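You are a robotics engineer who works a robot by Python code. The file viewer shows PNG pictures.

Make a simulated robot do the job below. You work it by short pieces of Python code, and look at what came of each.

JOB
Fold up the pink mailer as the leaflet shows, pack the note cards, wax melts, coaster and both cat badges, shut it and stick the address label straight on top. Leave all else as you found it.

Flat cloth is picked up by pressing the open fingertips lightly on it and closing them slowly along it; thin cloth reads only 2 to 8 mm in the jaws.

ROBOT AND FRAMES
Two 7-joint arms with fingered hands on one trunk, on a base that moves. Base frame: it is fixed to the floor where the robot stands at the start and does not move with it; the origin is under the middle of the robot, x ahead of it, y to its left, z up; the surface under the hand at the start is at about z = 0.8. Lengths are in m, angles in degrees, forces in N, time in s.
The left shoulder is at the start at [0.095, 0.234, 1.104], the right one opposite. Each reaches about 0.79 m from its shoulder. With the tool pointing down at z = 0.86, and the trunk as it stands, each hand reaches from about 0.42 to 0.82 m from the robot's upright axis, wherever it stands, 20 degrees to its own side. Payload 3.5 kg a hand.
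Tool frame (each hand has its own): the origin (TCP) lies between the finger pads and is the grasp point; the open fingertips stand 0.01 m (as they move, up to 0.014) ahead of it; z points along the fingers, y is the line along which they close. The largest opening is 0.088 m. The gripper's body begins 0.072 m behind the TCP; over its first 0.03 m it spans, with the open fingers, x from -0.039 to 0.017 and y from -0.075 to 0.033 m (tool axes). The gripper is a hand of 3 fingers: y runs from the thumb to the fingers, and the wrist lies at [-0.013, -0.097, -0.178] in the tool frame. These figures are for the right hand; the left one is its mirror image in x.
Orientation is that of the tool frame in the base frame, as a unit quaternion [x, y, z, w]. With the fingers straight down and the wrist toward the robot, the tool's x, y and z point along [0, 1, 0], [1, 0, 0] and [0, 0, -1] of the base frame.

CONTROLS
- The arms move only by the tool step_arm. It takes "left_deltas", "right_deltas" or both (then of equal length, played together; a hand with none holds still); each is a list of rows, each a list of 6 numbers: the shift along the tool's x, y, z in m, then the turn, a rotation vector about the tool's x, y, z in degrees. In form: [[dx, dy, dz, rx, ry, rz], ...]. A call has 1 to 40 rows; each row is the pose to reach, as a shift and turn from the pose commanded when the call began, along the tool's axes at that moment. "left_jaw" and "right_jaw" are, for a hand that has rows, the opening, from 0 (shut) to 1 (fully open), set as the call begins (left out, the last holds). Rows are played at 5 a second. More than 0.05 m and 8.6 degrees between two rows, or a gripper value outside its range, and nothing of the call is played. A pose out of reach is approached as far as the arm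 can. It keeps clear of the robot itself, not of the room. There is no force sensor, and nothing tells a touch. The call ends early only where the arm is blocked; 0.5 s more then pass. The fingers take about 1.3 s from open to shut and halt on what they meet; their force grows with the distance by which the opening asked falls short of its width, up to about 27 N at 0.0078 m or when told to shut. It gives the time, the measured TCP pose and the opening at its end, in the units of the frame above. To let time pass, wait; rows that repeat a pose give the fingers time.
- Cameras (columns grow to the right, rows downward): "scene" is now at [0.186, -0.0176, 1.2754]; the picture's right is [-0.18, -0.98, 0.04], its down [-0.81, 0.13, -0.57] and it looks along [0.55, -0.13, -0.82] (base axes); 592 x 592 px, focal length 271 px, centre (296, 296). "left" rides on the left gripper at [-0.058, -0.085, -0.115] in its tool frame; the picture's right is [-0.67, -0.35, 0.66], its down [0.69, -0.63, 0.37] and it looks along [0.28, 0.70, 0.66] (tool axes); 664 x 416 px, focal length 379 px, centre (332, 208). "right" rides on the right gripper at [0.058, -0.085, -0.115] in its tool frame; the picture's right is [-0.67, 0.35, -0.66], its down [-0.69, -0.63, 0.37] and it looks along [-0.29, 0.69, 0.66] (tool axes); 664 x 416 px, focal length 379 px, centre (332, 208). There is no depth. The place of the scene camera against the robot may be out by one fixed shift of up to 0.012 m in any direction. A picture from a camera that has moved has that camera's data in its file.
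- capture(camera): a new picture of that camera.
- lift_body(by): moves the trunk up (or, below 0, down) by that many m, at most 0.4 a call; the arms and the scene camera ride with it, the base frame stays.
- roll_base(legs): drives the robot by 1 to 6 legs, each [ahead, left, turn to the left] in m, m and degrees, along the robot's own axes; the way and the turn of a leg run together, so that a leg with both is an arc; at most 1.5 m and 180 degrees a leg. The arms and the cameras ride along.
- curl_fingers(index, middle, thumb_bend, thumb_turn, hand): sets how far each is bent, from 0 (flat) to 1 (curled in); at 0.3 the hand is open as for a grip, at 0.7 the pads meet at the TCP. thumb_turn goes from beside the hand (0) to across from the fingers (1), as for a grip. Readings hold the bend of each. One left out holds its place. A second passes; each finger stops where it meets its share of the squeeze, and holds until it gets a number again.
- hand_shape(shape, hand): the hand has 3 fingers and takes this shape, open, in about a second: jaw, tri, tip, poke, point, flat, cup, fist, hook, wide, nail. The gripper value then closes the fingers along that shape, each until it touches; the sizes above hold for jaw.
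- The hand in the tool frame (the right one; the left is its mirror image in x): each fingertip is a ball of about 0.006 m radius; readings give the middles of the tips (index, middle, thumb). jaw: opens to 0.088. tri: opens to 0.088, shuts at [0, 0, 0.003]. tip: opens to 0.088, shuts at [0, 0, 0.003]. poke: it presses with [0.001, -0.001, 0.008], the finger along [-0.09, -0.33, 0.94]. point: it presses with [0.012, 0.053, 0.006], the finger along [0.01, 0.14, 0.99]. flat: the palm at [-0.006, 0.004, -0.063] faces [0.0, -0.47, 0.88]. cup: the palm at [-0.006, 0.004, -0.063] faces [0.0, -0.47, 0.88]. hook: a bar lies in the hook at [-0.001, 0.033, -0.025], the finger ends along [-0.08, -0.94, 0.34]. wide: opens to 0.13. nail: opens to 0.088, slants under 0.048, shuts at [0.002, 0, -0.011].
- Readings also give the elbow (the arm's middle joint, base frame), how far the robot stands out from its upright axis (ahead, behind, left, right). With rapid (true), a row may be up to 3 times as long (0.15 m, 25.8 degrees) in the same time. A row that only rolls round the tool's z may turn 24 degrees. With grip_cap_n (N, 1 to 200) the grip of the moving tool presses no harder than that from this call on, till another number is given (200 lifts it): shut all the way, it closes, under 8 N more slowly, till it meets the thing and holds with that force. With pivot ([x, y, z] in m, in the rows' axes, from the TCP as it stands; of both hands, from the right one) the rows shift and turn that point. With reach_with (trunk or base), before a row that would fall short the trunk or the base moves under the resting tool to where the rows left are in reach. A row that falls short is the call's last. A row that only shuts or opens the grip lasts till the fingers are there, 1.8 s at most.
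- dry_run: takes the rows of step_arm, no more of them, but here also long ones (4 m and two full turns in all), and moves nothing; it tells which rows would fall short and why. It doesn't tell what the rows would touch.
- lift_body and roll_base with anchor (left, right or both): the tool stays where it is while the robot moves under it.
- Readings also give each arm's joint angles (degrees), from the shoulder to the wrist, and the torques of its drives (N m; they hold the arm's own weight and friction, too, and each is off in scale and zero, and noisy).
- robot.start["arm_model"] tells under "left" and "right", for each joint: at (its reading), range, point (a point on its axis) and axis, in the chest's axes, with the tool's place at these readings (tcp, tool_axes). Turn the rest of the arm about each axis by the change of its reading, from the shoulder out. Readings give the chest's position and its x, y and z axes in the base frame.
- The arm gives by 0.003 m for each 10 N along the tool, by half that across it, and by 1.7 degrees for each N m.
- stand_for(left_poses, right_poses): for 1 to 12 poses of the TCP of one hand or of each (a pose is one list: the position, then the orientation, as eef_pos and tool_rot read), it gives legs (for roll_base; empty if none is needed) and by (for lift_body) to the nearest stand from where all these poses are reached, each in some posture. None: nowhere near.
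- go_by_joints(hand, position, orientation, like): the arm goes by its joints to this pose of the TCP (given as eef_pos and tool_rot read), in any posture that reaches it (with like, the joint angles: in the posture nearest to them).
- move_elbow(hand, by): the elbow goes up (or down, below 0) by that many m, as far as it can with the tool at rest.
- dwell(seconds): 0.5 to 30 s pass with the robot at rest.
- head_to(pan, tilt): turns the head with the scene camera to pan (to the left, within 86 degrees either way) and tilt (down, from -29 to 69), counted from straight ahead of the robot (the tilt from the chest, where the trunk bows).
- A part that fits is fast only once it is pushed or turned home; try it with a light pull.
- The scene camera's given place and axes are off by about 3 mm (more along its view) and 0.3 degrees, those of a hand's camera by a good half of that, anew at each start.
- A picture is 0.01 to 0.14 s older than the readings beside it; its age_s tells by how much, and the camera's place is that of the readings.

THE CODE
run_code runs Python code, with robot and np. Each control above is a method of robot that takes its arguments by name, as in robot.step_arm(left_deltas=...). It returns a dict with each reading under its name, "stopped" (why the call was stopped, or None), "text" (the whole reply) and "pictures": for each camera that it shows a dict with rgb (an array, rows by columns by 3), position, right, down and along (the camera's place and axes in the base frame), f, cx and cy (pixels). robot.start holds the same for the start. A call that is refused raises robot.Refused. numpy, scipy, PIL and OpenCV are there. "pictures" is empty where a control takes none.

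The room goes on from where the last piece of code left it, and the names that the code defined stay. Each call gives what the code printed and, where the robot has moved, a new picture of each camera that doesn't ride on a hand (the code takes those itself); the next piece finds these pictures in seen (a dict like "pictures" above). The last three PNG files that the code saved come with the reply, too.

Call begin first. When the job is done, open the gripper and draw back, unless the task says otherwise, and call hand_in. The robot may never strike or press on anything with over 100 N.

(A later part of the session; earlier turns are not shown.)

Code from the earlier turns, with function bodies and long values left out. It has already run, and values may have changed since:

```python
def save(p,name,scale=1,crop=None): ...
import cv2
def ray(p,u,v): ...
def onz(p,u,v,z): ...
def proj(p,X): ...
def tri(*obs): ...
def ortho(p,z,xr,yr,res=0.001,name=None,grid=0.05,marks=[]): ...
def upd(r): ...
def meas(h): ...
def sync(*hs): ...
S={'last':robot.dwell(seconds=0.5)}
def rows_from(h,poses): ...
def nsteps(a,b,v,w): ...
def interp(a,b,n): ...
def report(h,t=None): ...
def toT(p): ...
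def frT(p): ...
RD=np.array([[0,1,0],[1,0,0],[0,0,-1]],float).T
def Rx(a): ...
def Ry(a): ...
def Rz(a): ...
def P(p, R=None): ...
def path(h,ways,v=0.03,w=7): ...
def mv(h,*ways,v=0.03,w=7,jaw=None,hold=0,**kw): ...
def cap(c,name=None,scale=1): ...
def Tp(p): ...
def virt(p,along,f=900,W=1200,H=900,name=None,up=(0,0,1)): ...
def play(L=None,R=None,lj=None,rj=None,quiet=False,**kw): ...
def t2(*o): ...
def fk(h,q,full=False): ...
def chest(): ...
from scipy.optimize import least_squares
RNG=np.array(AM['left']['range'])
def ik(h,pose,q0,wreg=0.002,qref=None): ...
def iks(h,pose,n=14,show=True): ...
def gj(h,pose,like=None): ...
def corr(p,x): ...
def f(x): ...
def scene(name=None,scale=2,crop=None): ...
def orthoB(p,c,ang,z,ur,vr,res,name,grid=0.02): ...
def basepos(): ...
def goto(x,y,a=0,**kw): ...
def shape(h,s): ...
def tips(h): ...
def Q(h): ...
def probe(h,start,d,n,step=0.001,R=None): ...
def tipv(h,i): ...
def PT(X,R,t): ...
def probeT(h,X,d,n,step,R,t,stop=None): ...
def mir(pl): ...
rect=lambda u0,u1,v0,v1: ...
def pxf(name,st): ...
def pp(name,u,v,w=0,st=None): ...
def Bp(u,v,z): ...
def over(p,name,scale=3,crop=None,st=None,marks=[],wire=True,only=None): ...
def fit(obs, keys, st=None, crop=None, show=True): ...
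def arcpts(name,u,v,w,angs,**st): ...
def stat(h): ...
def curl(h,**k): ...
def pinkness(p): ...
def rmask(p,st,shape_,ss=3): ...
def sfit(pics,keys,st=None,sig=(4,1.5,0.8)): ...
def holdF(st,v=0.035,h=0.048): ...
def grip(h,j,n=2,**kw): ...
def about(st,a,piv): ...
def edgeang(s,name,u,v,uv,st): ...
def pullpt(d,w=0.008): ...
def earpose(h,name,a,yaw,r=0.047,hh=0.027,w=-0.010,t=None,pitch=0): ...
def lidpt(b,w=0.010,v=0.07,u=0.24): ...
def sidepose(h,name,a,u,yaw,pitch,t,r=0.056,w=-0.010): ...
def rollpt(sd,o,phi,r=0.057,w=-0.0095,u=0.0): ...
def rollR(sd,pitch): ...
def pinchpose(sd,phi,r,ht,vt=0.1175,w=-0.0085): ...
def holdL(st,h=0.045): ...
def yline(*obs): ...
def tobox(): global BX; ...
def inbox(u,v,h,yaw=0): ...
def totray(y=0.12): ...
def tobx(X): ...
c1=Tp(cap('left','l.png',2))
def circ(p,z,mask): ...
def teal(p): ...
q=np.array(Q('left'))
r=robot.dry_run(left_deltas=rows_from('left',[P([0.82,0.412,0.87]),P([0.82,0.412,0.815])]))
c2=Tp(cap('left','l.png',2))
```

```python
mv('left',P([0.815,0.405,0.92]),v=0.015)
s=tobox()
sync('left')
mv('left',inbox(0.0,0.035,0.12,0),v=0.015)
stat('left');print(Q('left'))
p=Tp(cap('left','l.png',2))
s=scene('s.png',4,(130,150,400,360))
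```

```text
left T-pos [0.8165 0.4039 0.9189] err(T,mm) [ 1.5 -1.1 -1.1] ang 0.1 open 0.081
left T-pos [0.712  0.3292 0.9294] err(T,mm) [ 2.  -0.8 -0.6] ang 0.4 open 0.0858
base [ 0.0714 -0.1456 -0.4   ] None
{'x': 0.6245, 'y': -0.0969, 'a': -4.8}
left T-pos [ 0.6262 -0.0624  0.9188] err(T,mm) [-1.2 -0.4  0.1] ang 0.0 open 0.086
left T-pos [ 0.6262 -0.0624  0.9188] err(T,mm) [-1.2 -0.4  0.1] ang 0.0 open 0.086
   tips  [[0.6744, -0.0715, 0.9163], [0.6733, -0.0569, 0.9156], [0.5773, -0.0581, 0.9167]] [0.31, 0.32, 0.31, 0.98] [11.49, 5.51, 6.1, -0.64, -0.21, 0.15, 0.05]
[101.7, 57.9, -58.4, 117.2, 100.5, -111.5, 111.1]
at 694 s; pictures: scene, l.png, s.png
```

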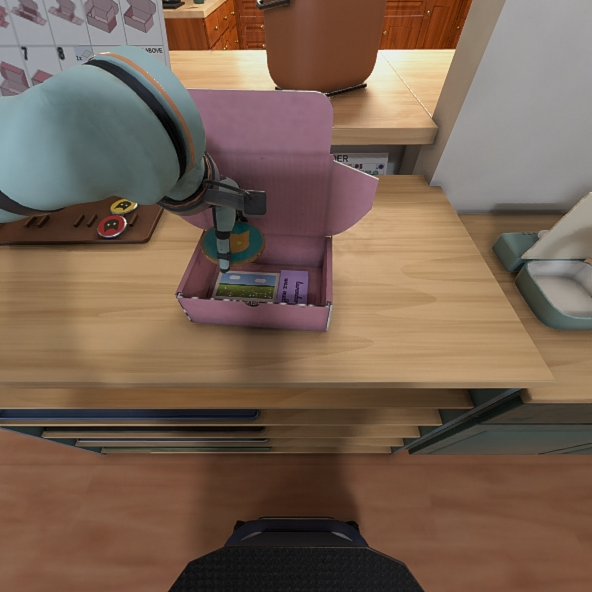

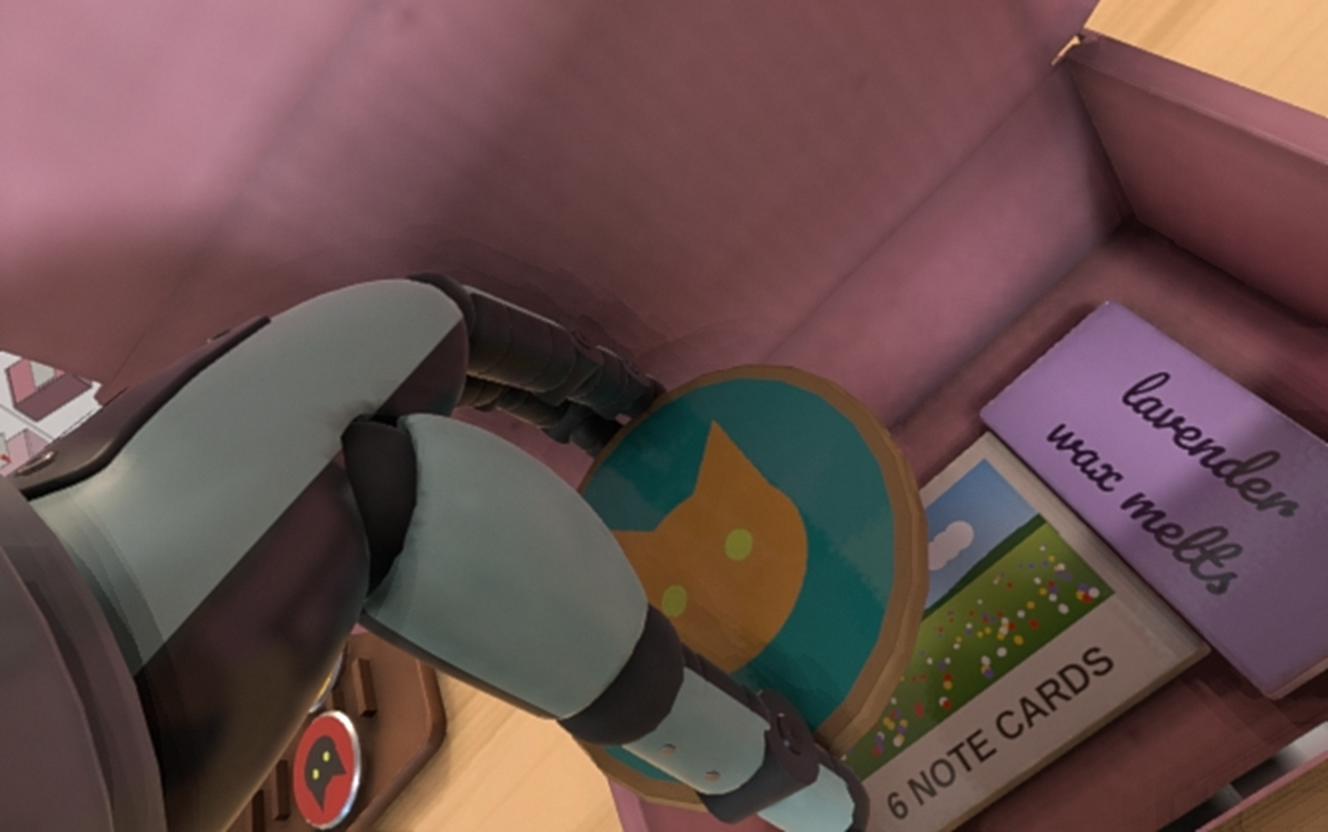

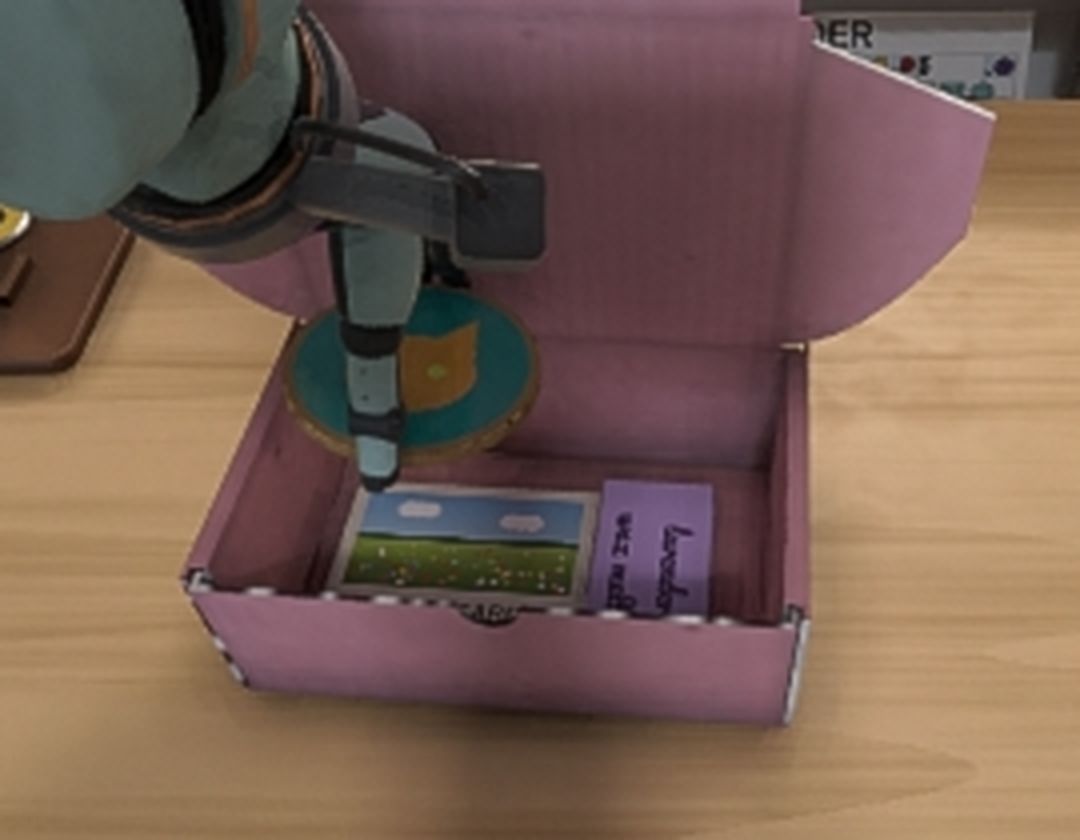

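```python
for n,px,h in [('wax top BR',(1108,302),0.022),('wax top BL',(981,412),0.022),('wax top FL',(1270,694),0.022),('cards FR',(1208,650),0.011),('cards BR',(992,433),0.011),('floor BR',(1130,218),0.001),('rim BR inner',(1075,68),0.0745)]:
    print(n,tobx(onz(p,px[0]/2,px[1]/2,Bp(0,0,h)[2])))
for n,px,h in [('cards BL',(362,483),0.011),('cards BR',(598,492),0.011),('wax BL',(606,481),0.022),('wax BR',(711,486),0.022)]:
    print(n,tobx(onz(s,130+px[0]/4,150+px[1]/4,Bp(0,0,h)[2])))
mv('left',inbox(0.001,0.032,0.06,0),v=0.012)
p=Tp(cap('left','l.png',2))
s=scene('s.png',4,(130,150,400,360))
```

```text
wax top BR [ 0.0417 -0.0678  0.022 ]
wax top BL [ 0.0419 -0.022   0.022 ]
wax top FL [-0.0548 -0.0221  0.022 ]
cards FR [-0.0396 -0.0194  0.011 ]
cards BR [ 0.0404 -0.0198  0.011 ]
floor BR [ 0.0718 -0.0966  0.001 ]
rim BR inner [ 0.0664 -0.0973  0.0745]
cards BL [0.037  0.0877 0.011 ]
cards BR [ 0.0394 -0.0199  0.011 ]
wax BL [ 0.0362 -0.0244  0.022 ]
wax BR [ 0.0366 -0.0707  0.022 ]
left T-pos [ 0.6293 -0.0654  0.8602] err(T,mm) [ 1.2 -0.3  1.5] ang 0.3 open 0.086
at 695 s; pictures: scene, l.png, s.png
```

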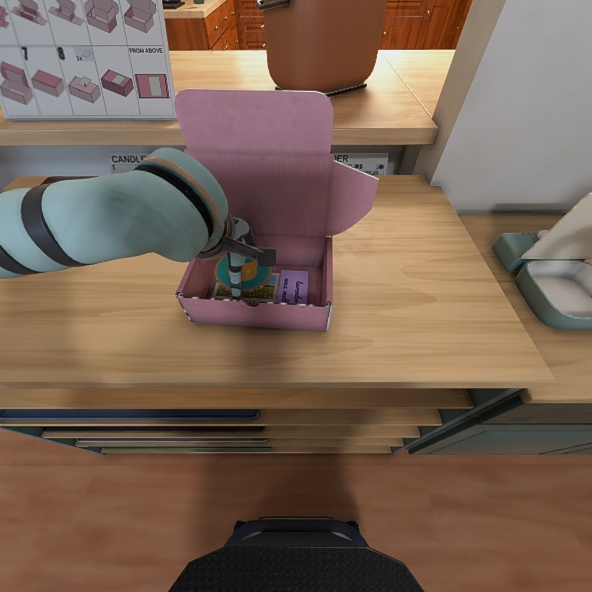

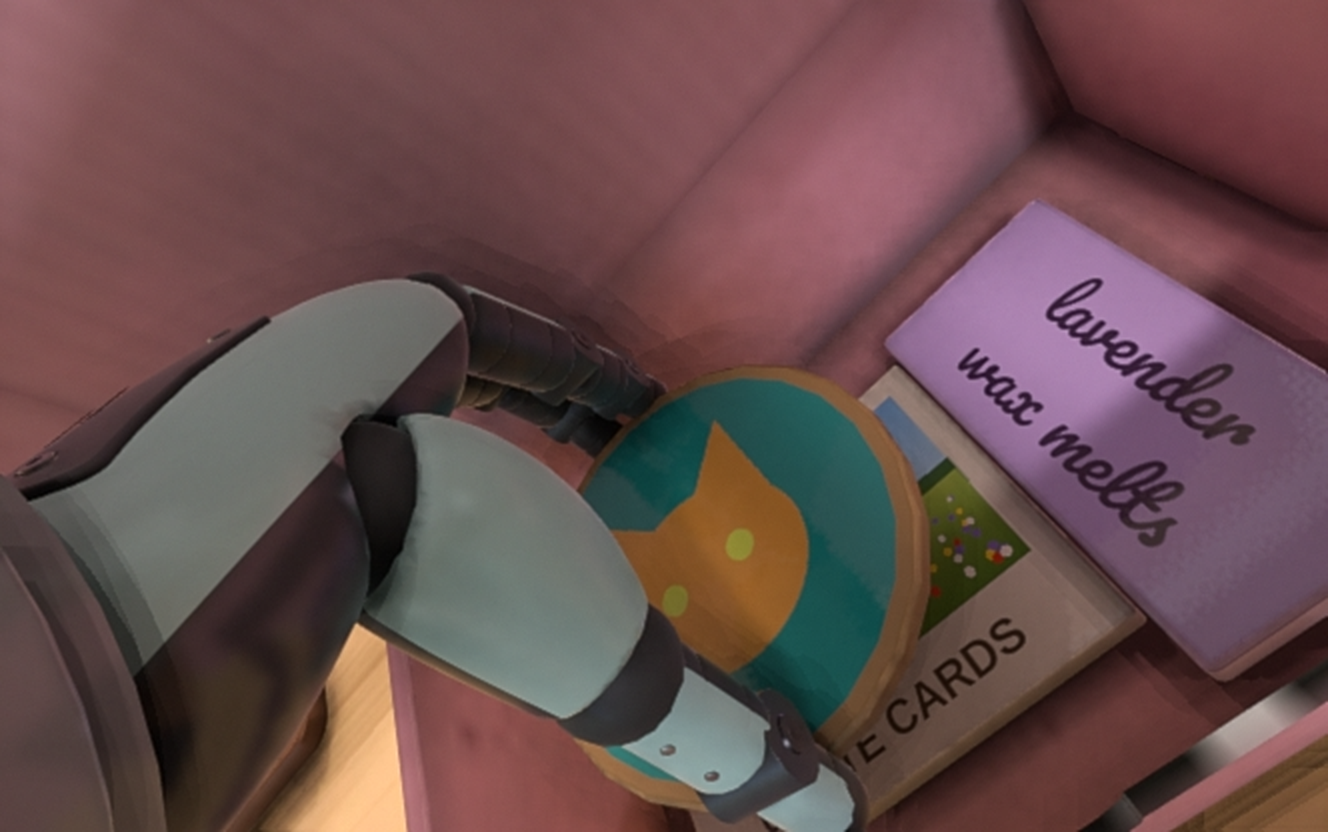

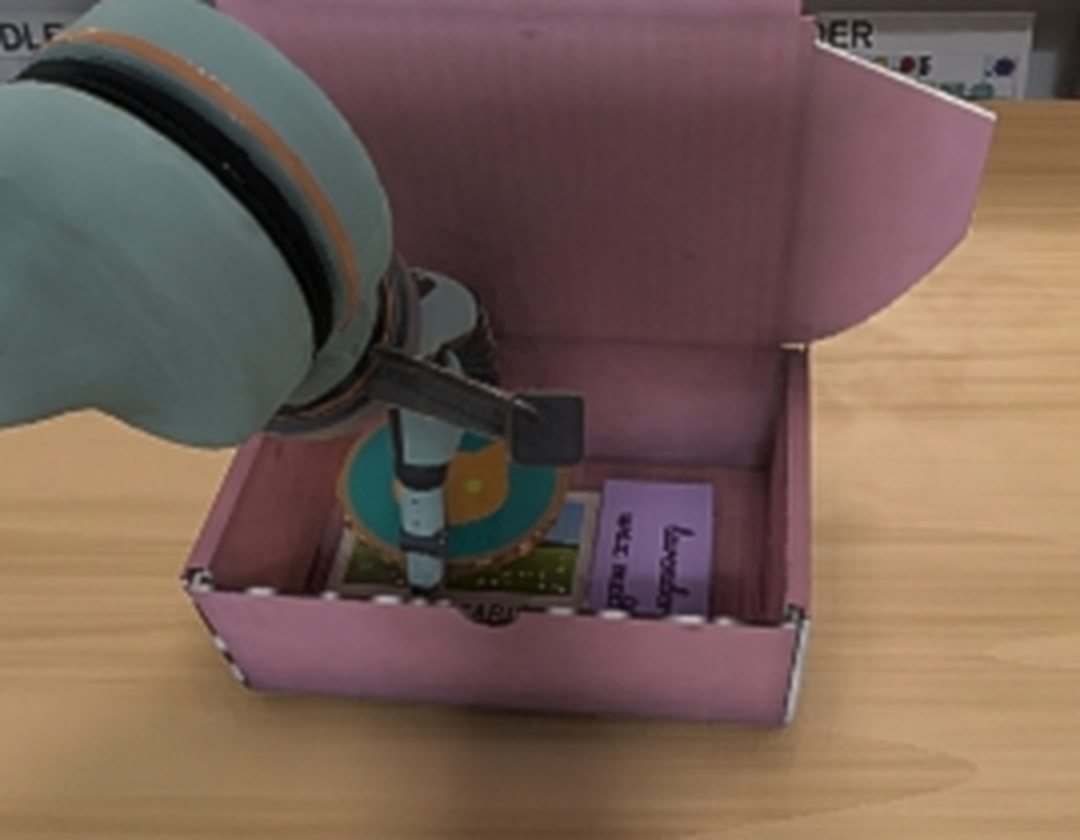

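```python
mv('left',inbox(0.0,0.031,0.03,0),v=0.008)
mv('left',inbox(0.0,0.031,0.0155,0),v=0.004,hold=1)
stat('left')
grip('left',0.70,3)
grip('left',0.75,3)
mv('left',inbox(0.0,0.031,0.04,0),v=0.006)
p=Tp(cap('left','l0.png',2))
mv('left',inbox(-0.002,0.031,0.12,0),v=0.02)
p=Tp(cap('left','l.png',2))
s=scene('s.png',4,(130,150,400,360))
```

```text
left T-pos [ 0.6282 -0.0667  0.8292] err(T,mm) [ 1.2 -0.7  0.5] ang 0.3 open 0.086
left T-pos [ 0.6276 -0.0668  0.8161] err(T,mm) [ 0.6 -0.8  1.9] ang 0.3 open 0.0868
left T-pos [ 0.6276 -0.0668  0.8161] err(T,mm) [ 0.6 -0.8  1.9] ang 0.3 open 0.0868
   tips  [[0.6758, -0.0761, 0.8137], [0.6748, -0.0615, 0.813], [0.5777, -0.0622, 0.8151]] [0.31, 0.32, 0.31, 0.98] [8.43, 4.5, 3.5, -0.27, 0.68, 0.2, -0.09]
left opening 0.0885 [[-0.0054, 0.05, 0.001], [0.0095, 0.0495, 0.0028], [0.0009, -0.0529, -0.0001]]
left opening 0.0981 [[-0.0053, 0.054, 0.0002], [0.0089, 0.0547, 0.001], [-0.0004, -0.0545, -0.0019]]
left T-pos [ 0.6277 -0.0672  0.8378] err(T,mm) [ 0.7 -1.2 -0.9] ang 0.3 open 0.0982
left T-pos [ 0.6272 -0.065   0.9191] err(T,mm) [2.1 0.9 0.4] ang 0.3 open 0.0982
at 703 s; pictures: scene, l0.png, l.png, s.png
```

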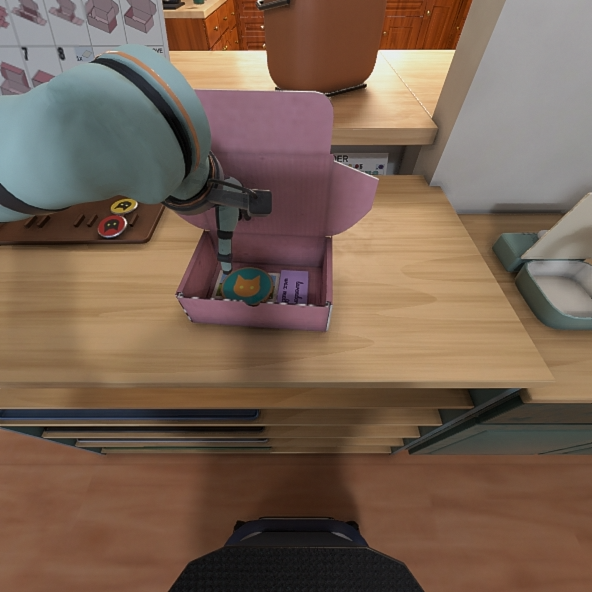

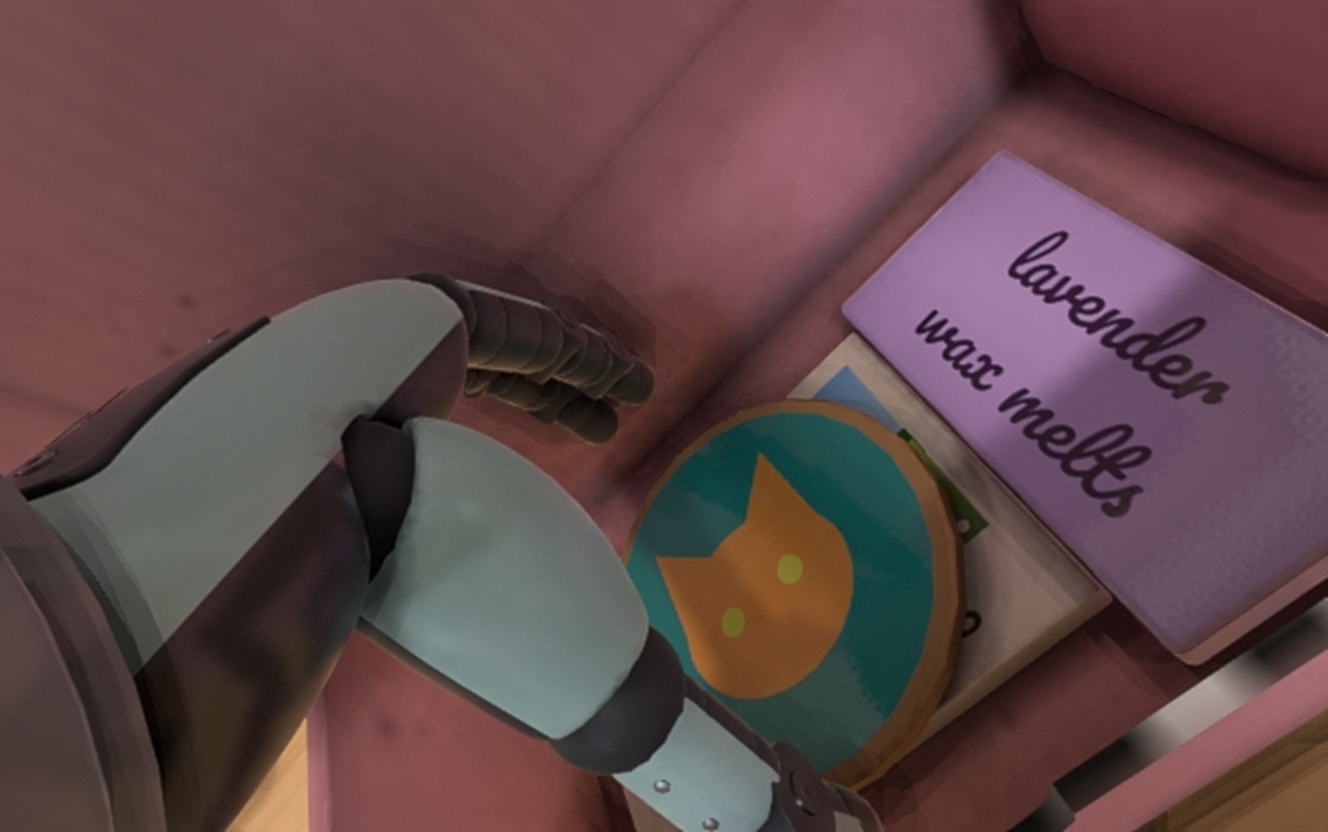

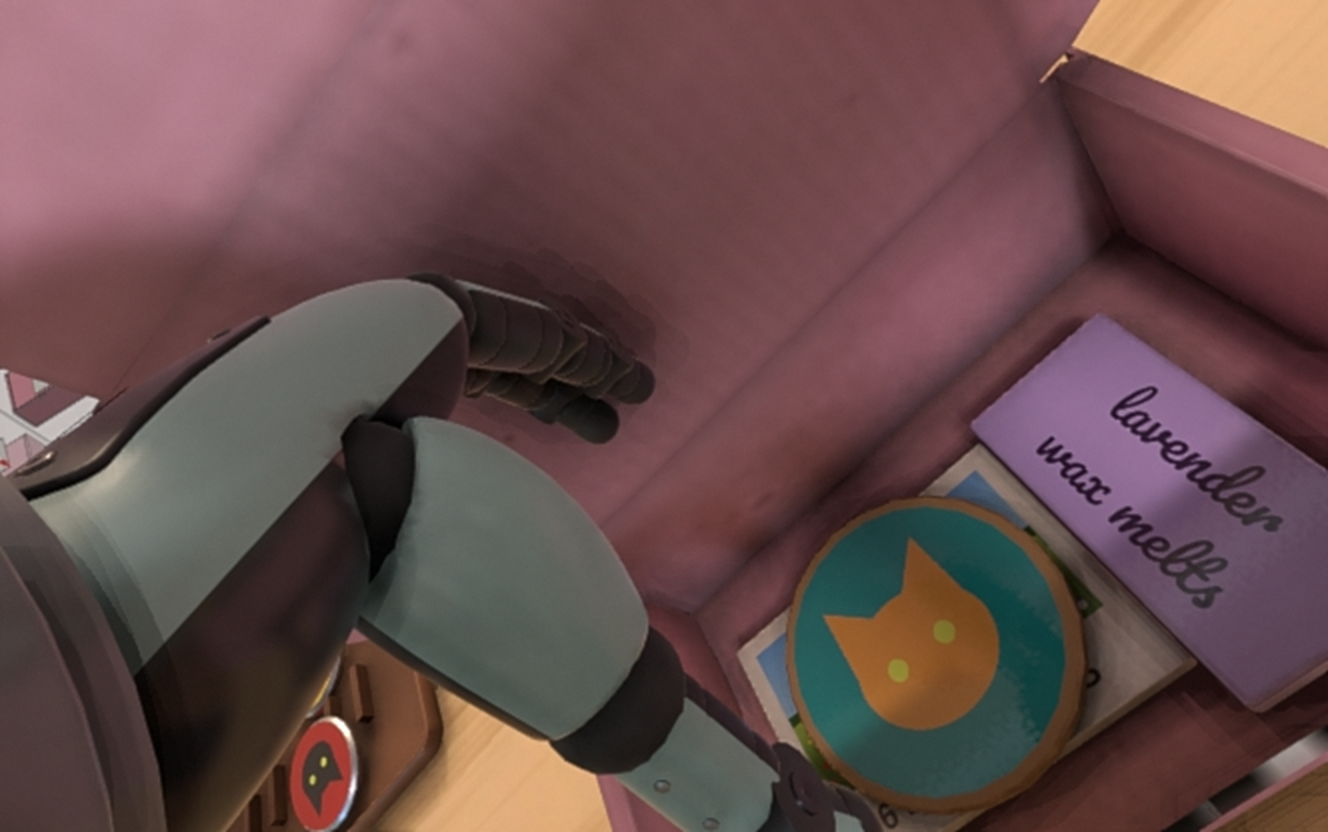

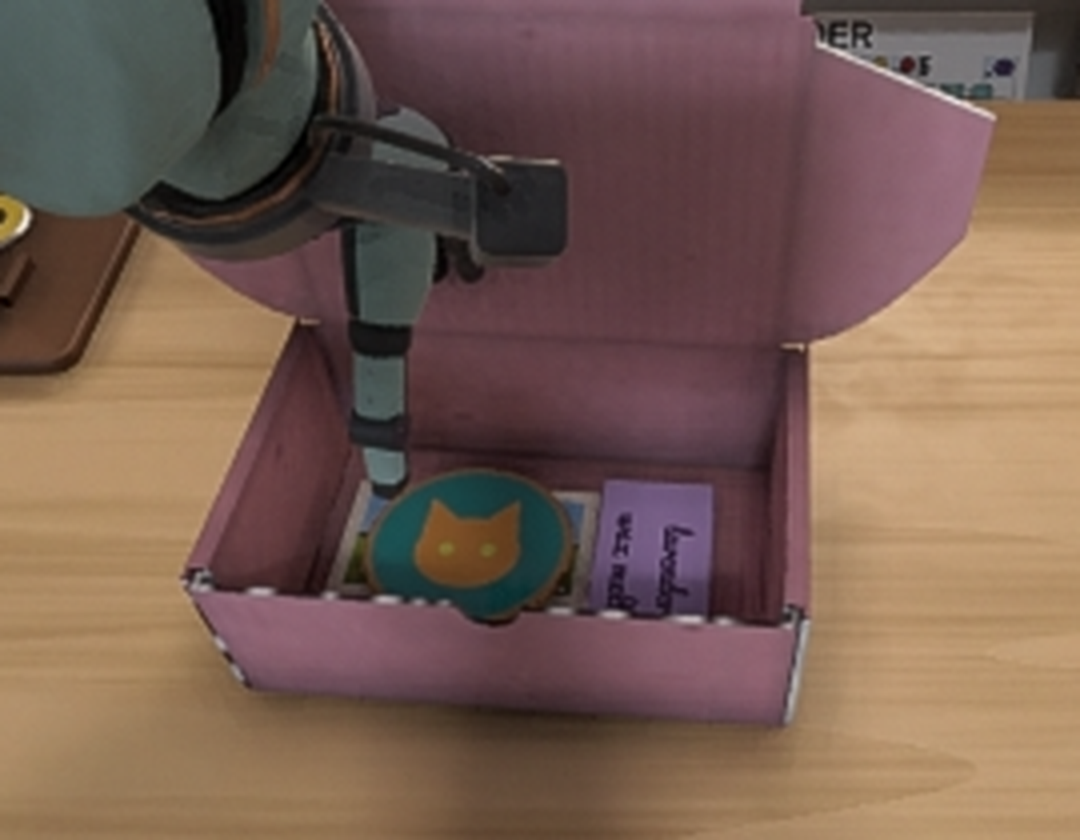

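```python
mv('left',P([0.57,0.05,0.95],Rz(-5)@RD),v=0.025)
totray(0.04)
shape('left','jaw')
sync('left')
mv('left',P([0.76,0.29,0.92],Rz(0)@RD),v=0.03,jaw=0.8)
b1=Tp(cap('left','l0.png',2))
mv('left',P([0.83,0.285,0.865],Rz(-45)@RD),v=0.02)
b2=Tp(cap('left','l.png',2))
bs=scene('s.png',8,(130,200,260,310))
stat('left');print(Q('left'))
```

```text
left T-pos [0.573  0.0523 0.9504] err(T,mm) [3.  2.3 0.4] ang 0.2 open 0.0982
base [ 0.1975  0.0398 -0.3   ] None
left T-pos [0.7597 0.2916 0.9193] err(T,mm) [-0.3  1.6 -0.7] ang 0.5 open 0.0711
left T-pos [0.83   0.286  0.8638] err(T,mm) [ 0.   1.  -1.2] ang 0.2 open 0.0718
left T-pos [0.83   0.286  0.8638] err(T,mm) [ 0.   1.  -1.2] ang 0.2 open 0.0718
   tips  [[0.856, 0.2531, 0.86], [0.8665, 0.2633, 0.8603], [0.8004, 0.3161, 0.8611]] [0.38, 0.38, 0.37, 0.98] [11.31, 8.51, 6.07, 0.73, 0.27, 0.53, 0.03]
[75.4, 70.5, -38.0, 91.8, 113.1, -80.4, 13.4]
at 710 s; pictures: scene, l0.png, l.png, s.png
```

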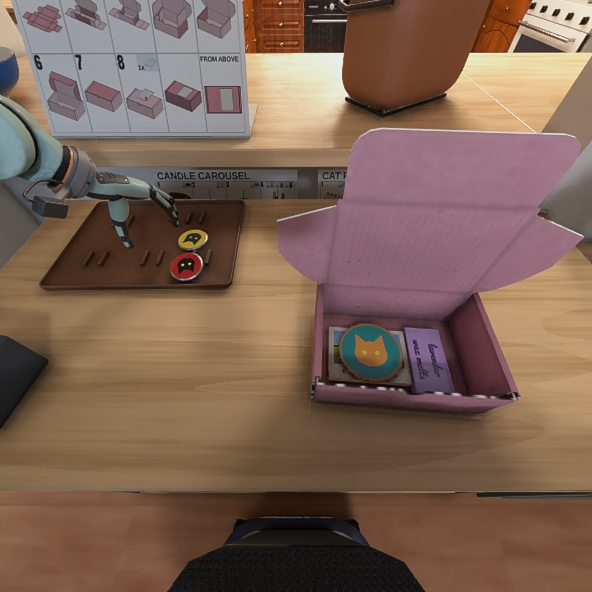

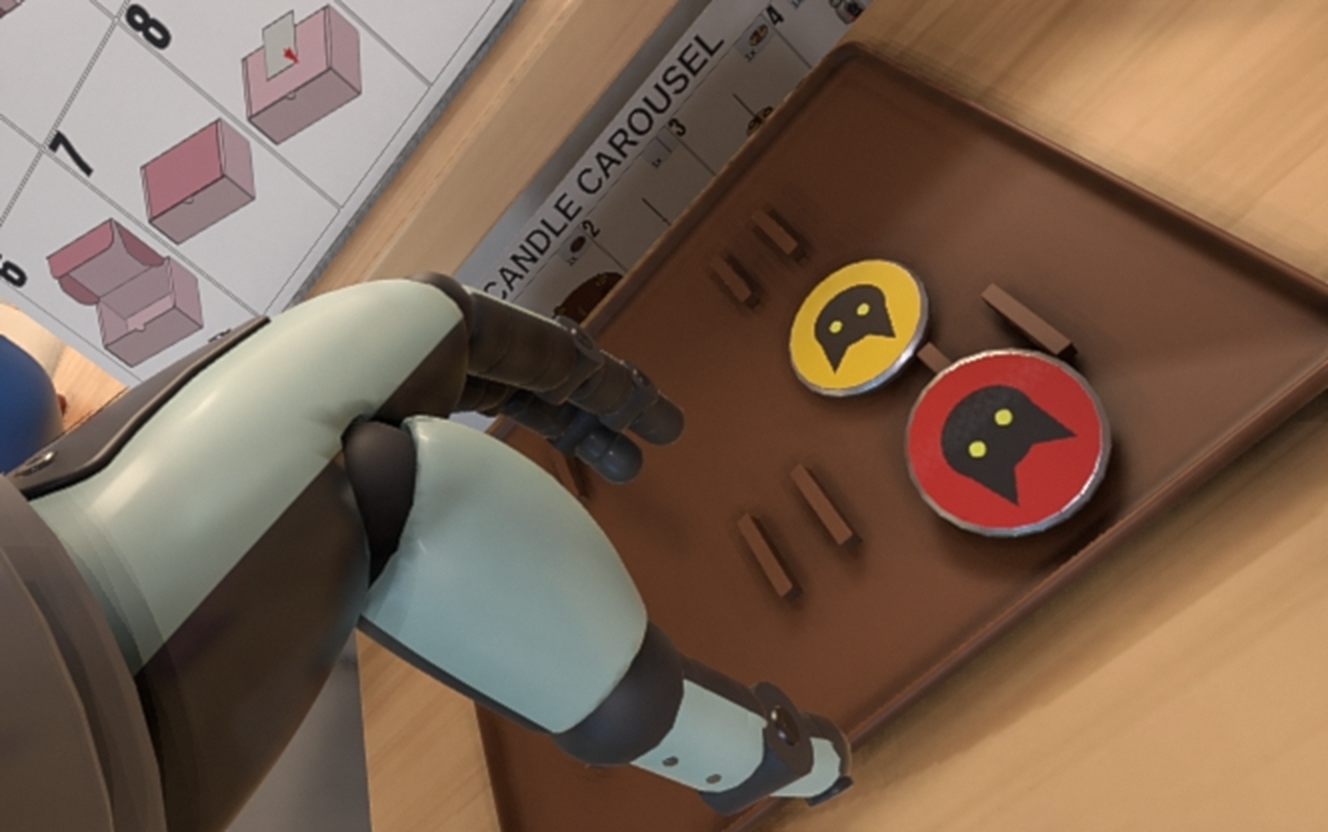

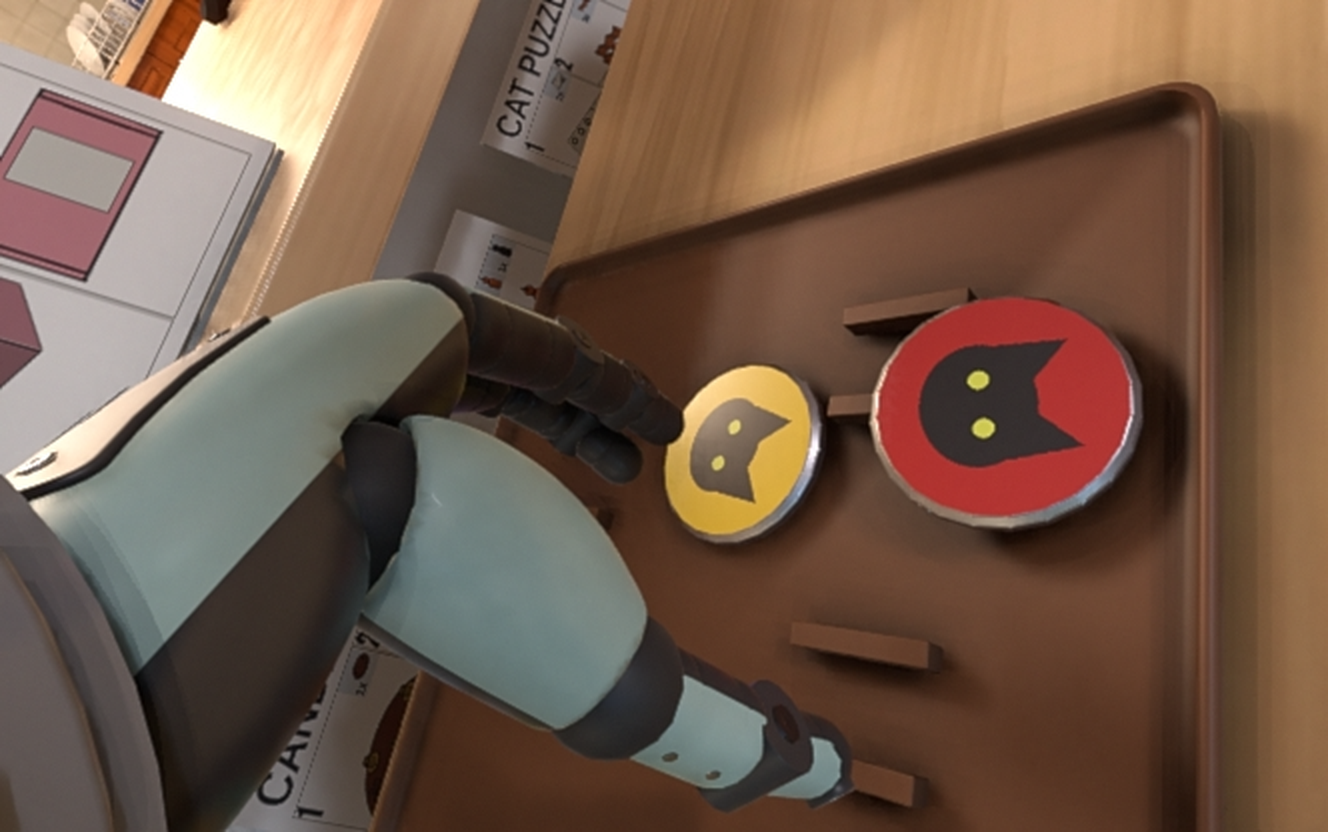

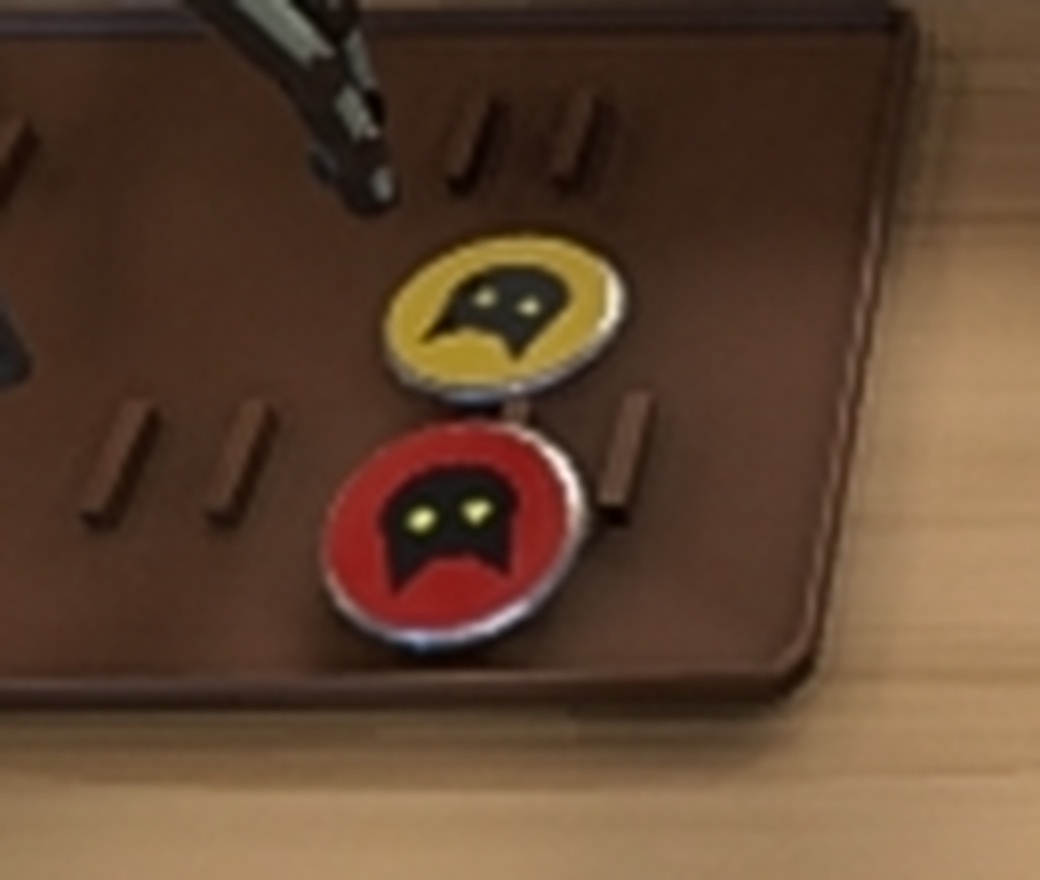

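```python
def redm(p):
    a=p['rgb'].astype(float); return (a[...,0]>a[...,1]*2.6)&(a[...,0]>110)
def yelm(p):
    a=p['rgb'].astype(float); return (a[...,0]>150)&(a[...,1]>120)&(a[...,2]<a[...,1]*0.52)
def contour(p,m,X0):
    n,l=cv2.connectedComponents(m.astype(np.uint8)); c0=proj(p,X0)
    best=None
    for i in range(1,n):
        yy,xx=np.nonzero(l==i)
        if len(xx)>150:
            d=np.hypot(xx.mean()-c0[0],yy.mean()-c0[1])
            if best is None or d<best[0]: best=(d,i)
    cs,_=cv2.findContours((l==best[1]).astype(np.uint8),cv2.RETR_EXTERNAL,cv2.CHAIN_APPROX_NONE)
    return max(cs,key=len)[:,0,:]+0.5
def ray(p,c):
    d=np.array(p['along'])+np.outer((c[:,0]-p['cx'])/p['f'],p['right'])+np.outer((c[:,1]-p['cy'])/p['f'],p['down']); return d
def fitdisc(pics,mf,X0):
    D=[(np.array(p['position']),ray(p,contour(p,mf(p),X0))) for p in pics]
    def f(x):
        c=x[:3]; n=np.array([-x[3],-x[4],1]); n/=np.linalg.norm(n); o=[]
        for o_,d in D:
            t=((c-o_)@n)/(d@n); o.append(np.linalg.norm(o_+d*t[:,None]-c,axis=1)-x[5])
        return np.concatenate(o)*1000
    r=least_squares(f,np.r_[X0,0,0,0.026],loss='soft_l1',f_scale=0.4,x_scale=[.001,.001,.001,.03,.03,.001])
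    print(np.round(r.x,4),np.median(np.abs(r.fun))); return r.x
RB=fitdisc([b1,b2],redm,np.array([0.793,0.236,0.817]))
YB=fitdisc([b1,b2],yelm,np.array([0.87,0.243,0.812]))
YB=fitdisc([b1,b2,c1],yelm,np.array([0.87,0.243,0.812]))
for n,a,b in [('red eye1',(1003,417),(978,380)),('red eye2',(977,449),(982,428)),('red ear1',(1075,433),(1064,340)),('red ear2',(1018,505),(1084,446)),('y eye1',(863,309),(735,427)),('y eye2',(836,327),(717,463)),('y ear1',(893,335),(790,421)),('y ear2',(838,371),(753,502))]:
    print(n,t2((b1,*a),(b2,*b)))
ortho(b1,0.813,(0.74,0.94),(0.16,0.34),0.0002,'o.png',0.02)
```

```text
[ 0.7935  0.2355  0.8191  0.2075 -0.023   0.0257] 0.2950751663371911
[ 0.8721  0.2435  0.812  -0.0008  0.0258  0.0253] 0.7511891906671863
[0.8696 0.2445 0.8141 0.0283 0.0241 0.0243] 1.5422360046960168
Traceback (most recent call last):
  File "code116", line 30, in <module>
    print(n,t2((b1,*a),(b2,*b)))
            ~~^^^^^^^^^^^^^^^^^
  File "code13", line 2, in t2
    def t2(*o): return tri(*[(p,u/2,v/2) for p,u,v in o])
                       ~~~^^^^^^^^^^^^^^^^^^^^^^^^^^^^^^^
  File "code2", line 18, in tri
    o,d=ray(p,u,v);M=np.eye(3)-np.outer(d,d);A+=M;b+=M@o
        ~~~^^^^^^^
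TypeError: ray() takes 2 positional arguments but 3 were given
at 710 s; pictures: none, as the robot has not moved
```

```python
rays=ray
def ray(p,u,v):
    d=np.array(p['along'])+(u-p['cx'])/p['f']*np.array(p['right'])+(v-p['cy'])/p['f']*np.array(p['down'])
    return np.array(p['position']),d/np.linalg.norm(d)
def fitdisc(pics,mf,X0):
    D=[(np.array(p['position']),rays(p,contour(p,mf(p),X0))) for p in pics]
    def f(x):
        c=x[:3]; n=np.array([-x[3],-x[4],1]); n/=np.linalg.norm(n); o=[]
        for o_,d in D:
            t=((c-o_)@n)/(d@n); o.append(np.linalg.norm(o_+d*t[:,None]-c,axis=1)-x[5])
        return np.concatenate(o)*1000
    r=least_squares(f,np.r_[X0,0,0,0.026],loss='soft_l1',f_scale=0.4,x_scale=[.001,.001,.001,.03,.03,.001])
    print(np.round(r.x,4),np.median(np.abs(r.fun))); return r.x
import linecache
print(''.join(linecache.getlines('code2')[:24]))
for n,a,b in [('red eye1',(1003,417),(978,380)),('red eye2',(977,449),(982,428)),('red ear1',(1075,433),(1064,340)),('red ear2',(1018,505),(1084,446)),('y eye1',(863,309),(735,427)),('y eye2',(836,327),(717,463)),('y ear1',(893,335),(790,421)),('y ear2',(838,371),(753,502))]:
    print(n,t2((b1,*a),(b2,*b)))
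ortho(b1,0.813,(0.74,0.94),(0.16,0.34),0.0002,'o.png',0.02)
```

```text
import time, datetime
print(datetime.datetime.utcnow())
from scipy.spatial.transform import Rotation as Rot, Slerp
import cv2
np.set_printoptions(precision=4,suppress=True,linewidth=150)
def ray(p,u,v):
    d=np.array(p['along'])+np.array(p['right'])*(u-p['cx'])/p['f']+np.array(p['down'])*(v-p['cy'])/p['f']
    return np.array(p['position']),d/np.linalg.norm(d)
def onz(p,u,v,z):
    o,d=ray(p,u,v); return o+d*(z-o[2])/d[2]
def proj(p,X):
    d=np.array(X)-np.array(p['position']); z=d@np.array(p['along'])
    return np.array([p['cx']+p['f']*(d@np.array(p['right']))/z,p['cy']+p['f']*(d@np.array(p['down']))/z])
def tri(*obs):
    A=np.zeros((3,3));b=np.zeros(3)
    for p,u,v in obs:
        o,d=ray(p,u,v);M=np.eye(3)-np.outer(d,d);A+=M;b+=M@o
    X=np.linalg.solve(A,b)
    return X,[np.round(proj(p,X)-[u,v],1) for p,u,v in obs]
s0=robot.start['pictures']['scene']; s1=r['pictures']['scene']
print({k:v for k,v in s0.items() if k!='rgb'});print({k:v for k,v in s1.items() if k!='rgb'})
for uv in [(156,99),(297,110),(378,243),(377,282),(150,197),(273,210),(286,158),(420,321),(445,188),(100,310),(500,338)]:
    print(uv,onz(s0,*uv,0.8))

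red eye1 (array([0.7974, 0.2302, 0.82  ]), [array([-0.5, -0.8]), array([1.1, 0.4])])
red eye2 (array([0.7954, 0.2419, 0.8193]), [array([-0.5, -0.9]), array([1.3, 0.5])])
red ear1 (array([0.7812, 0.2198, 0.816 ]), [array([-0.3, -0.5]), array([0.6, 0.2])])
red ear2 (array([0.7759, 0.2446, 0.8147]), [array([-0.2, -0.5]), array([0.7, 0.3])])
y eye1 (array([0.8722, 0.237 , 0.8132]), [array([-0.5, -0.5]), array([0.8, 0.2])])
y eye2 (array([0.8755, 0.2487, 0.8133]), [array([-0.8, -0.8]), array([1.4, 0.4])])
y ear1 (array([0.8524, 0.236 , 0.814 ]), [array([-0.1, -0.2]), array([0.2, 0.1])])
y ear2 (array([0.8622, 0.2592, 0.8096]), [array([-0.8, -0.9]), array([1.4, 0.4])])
at 710 s; pictures: o.png
```

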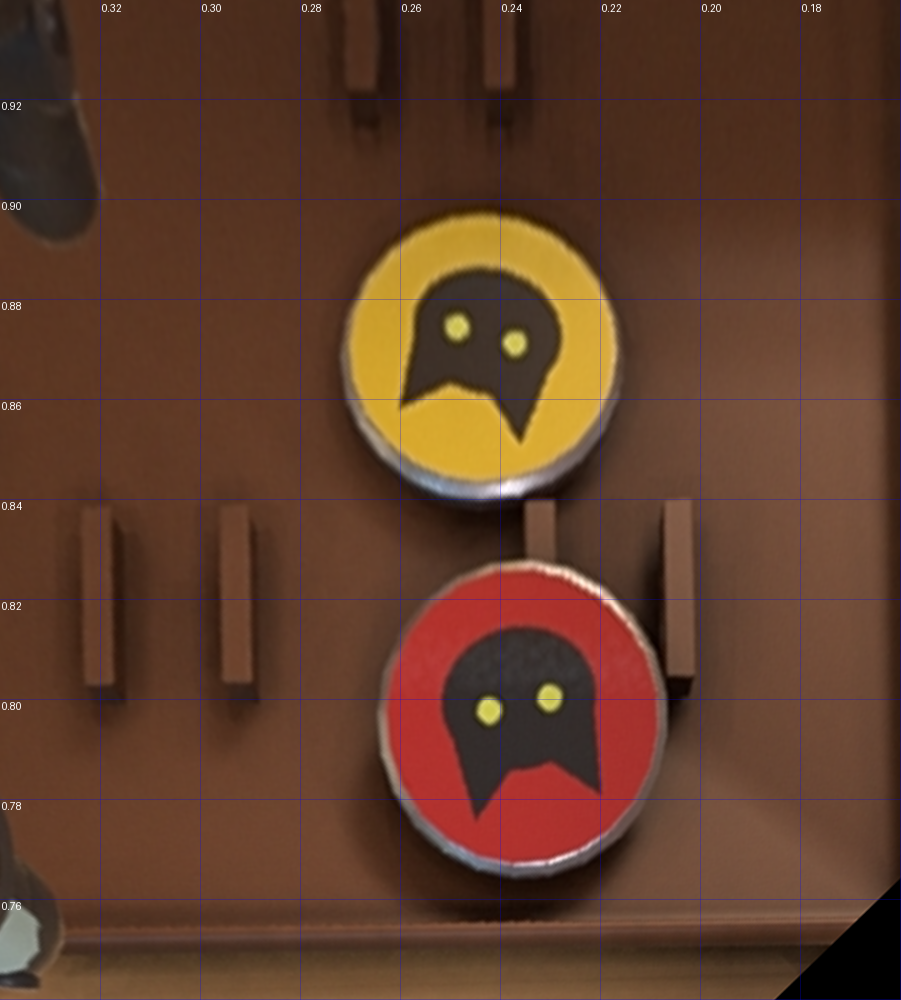

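```python
Rr=Ry(-10)@Rz(-106)@RD
nr=-Rr[:,2]
cR=np.array([0.7935,0.2355,0.8188])
tcp=cR-Rr@np.array([0.001,0,0])
q=np.array(Q('left'))
print(ik('left',P(tcp,Rr),q,qref=q))
mv('left',P([0.81,0.26,0.875],Rz(-75)@RD),P(tcp+nr*0.035,Rr),v=0.02,jaw=0.77,hold=1)
stat('left');print(Q('left'))
b3=Tp(cap('left','l.png',2))
RB=fitdisc([b1,b2,b3],redm,np.array([0.793,0.236,0.817]))
bs=scene('s.png',8,(130,200,260,310))
```

```text
{'q': array([  73.,   57.,  -34.,   84.,  134., -104.,  -38.]), 'ep': np.float64(0.0), 'ea': np.float64(0.0), 'margin': 30, 'elbow': array([0.557, 0.46 , 0.928])}
left T-pos [0.7873 0.2383 0.8515] err(T,mm) [ 0.8  2.5 -1.6] ang 0.3 open 0.0696
left T-pos [0.7873 0.2383 0.8515] err(T,mm) [ 0.8  2.5 -1.6] ang 0.3 open 0.0696
   tips  [[0.772, 0.2006, 0.8448], [0.7848, 0.1967, 0.8487], [0.7988, 0.2778, 0.8512]] [0.39, 0.39, 0.38, 0.98] [11.77, 7.56, 5.85, 0.39, 0.61, 0.29, -0.01]
[76.3, 60.1, -34.0, 86.9, 138.4, -105.8, -34.5]
[ 0.7942  0.2354  0.8172  0.1967 -0.0125  0.0258] 0.40248041412112995
at 713 s; pictures: scene, l.png, s.png
```

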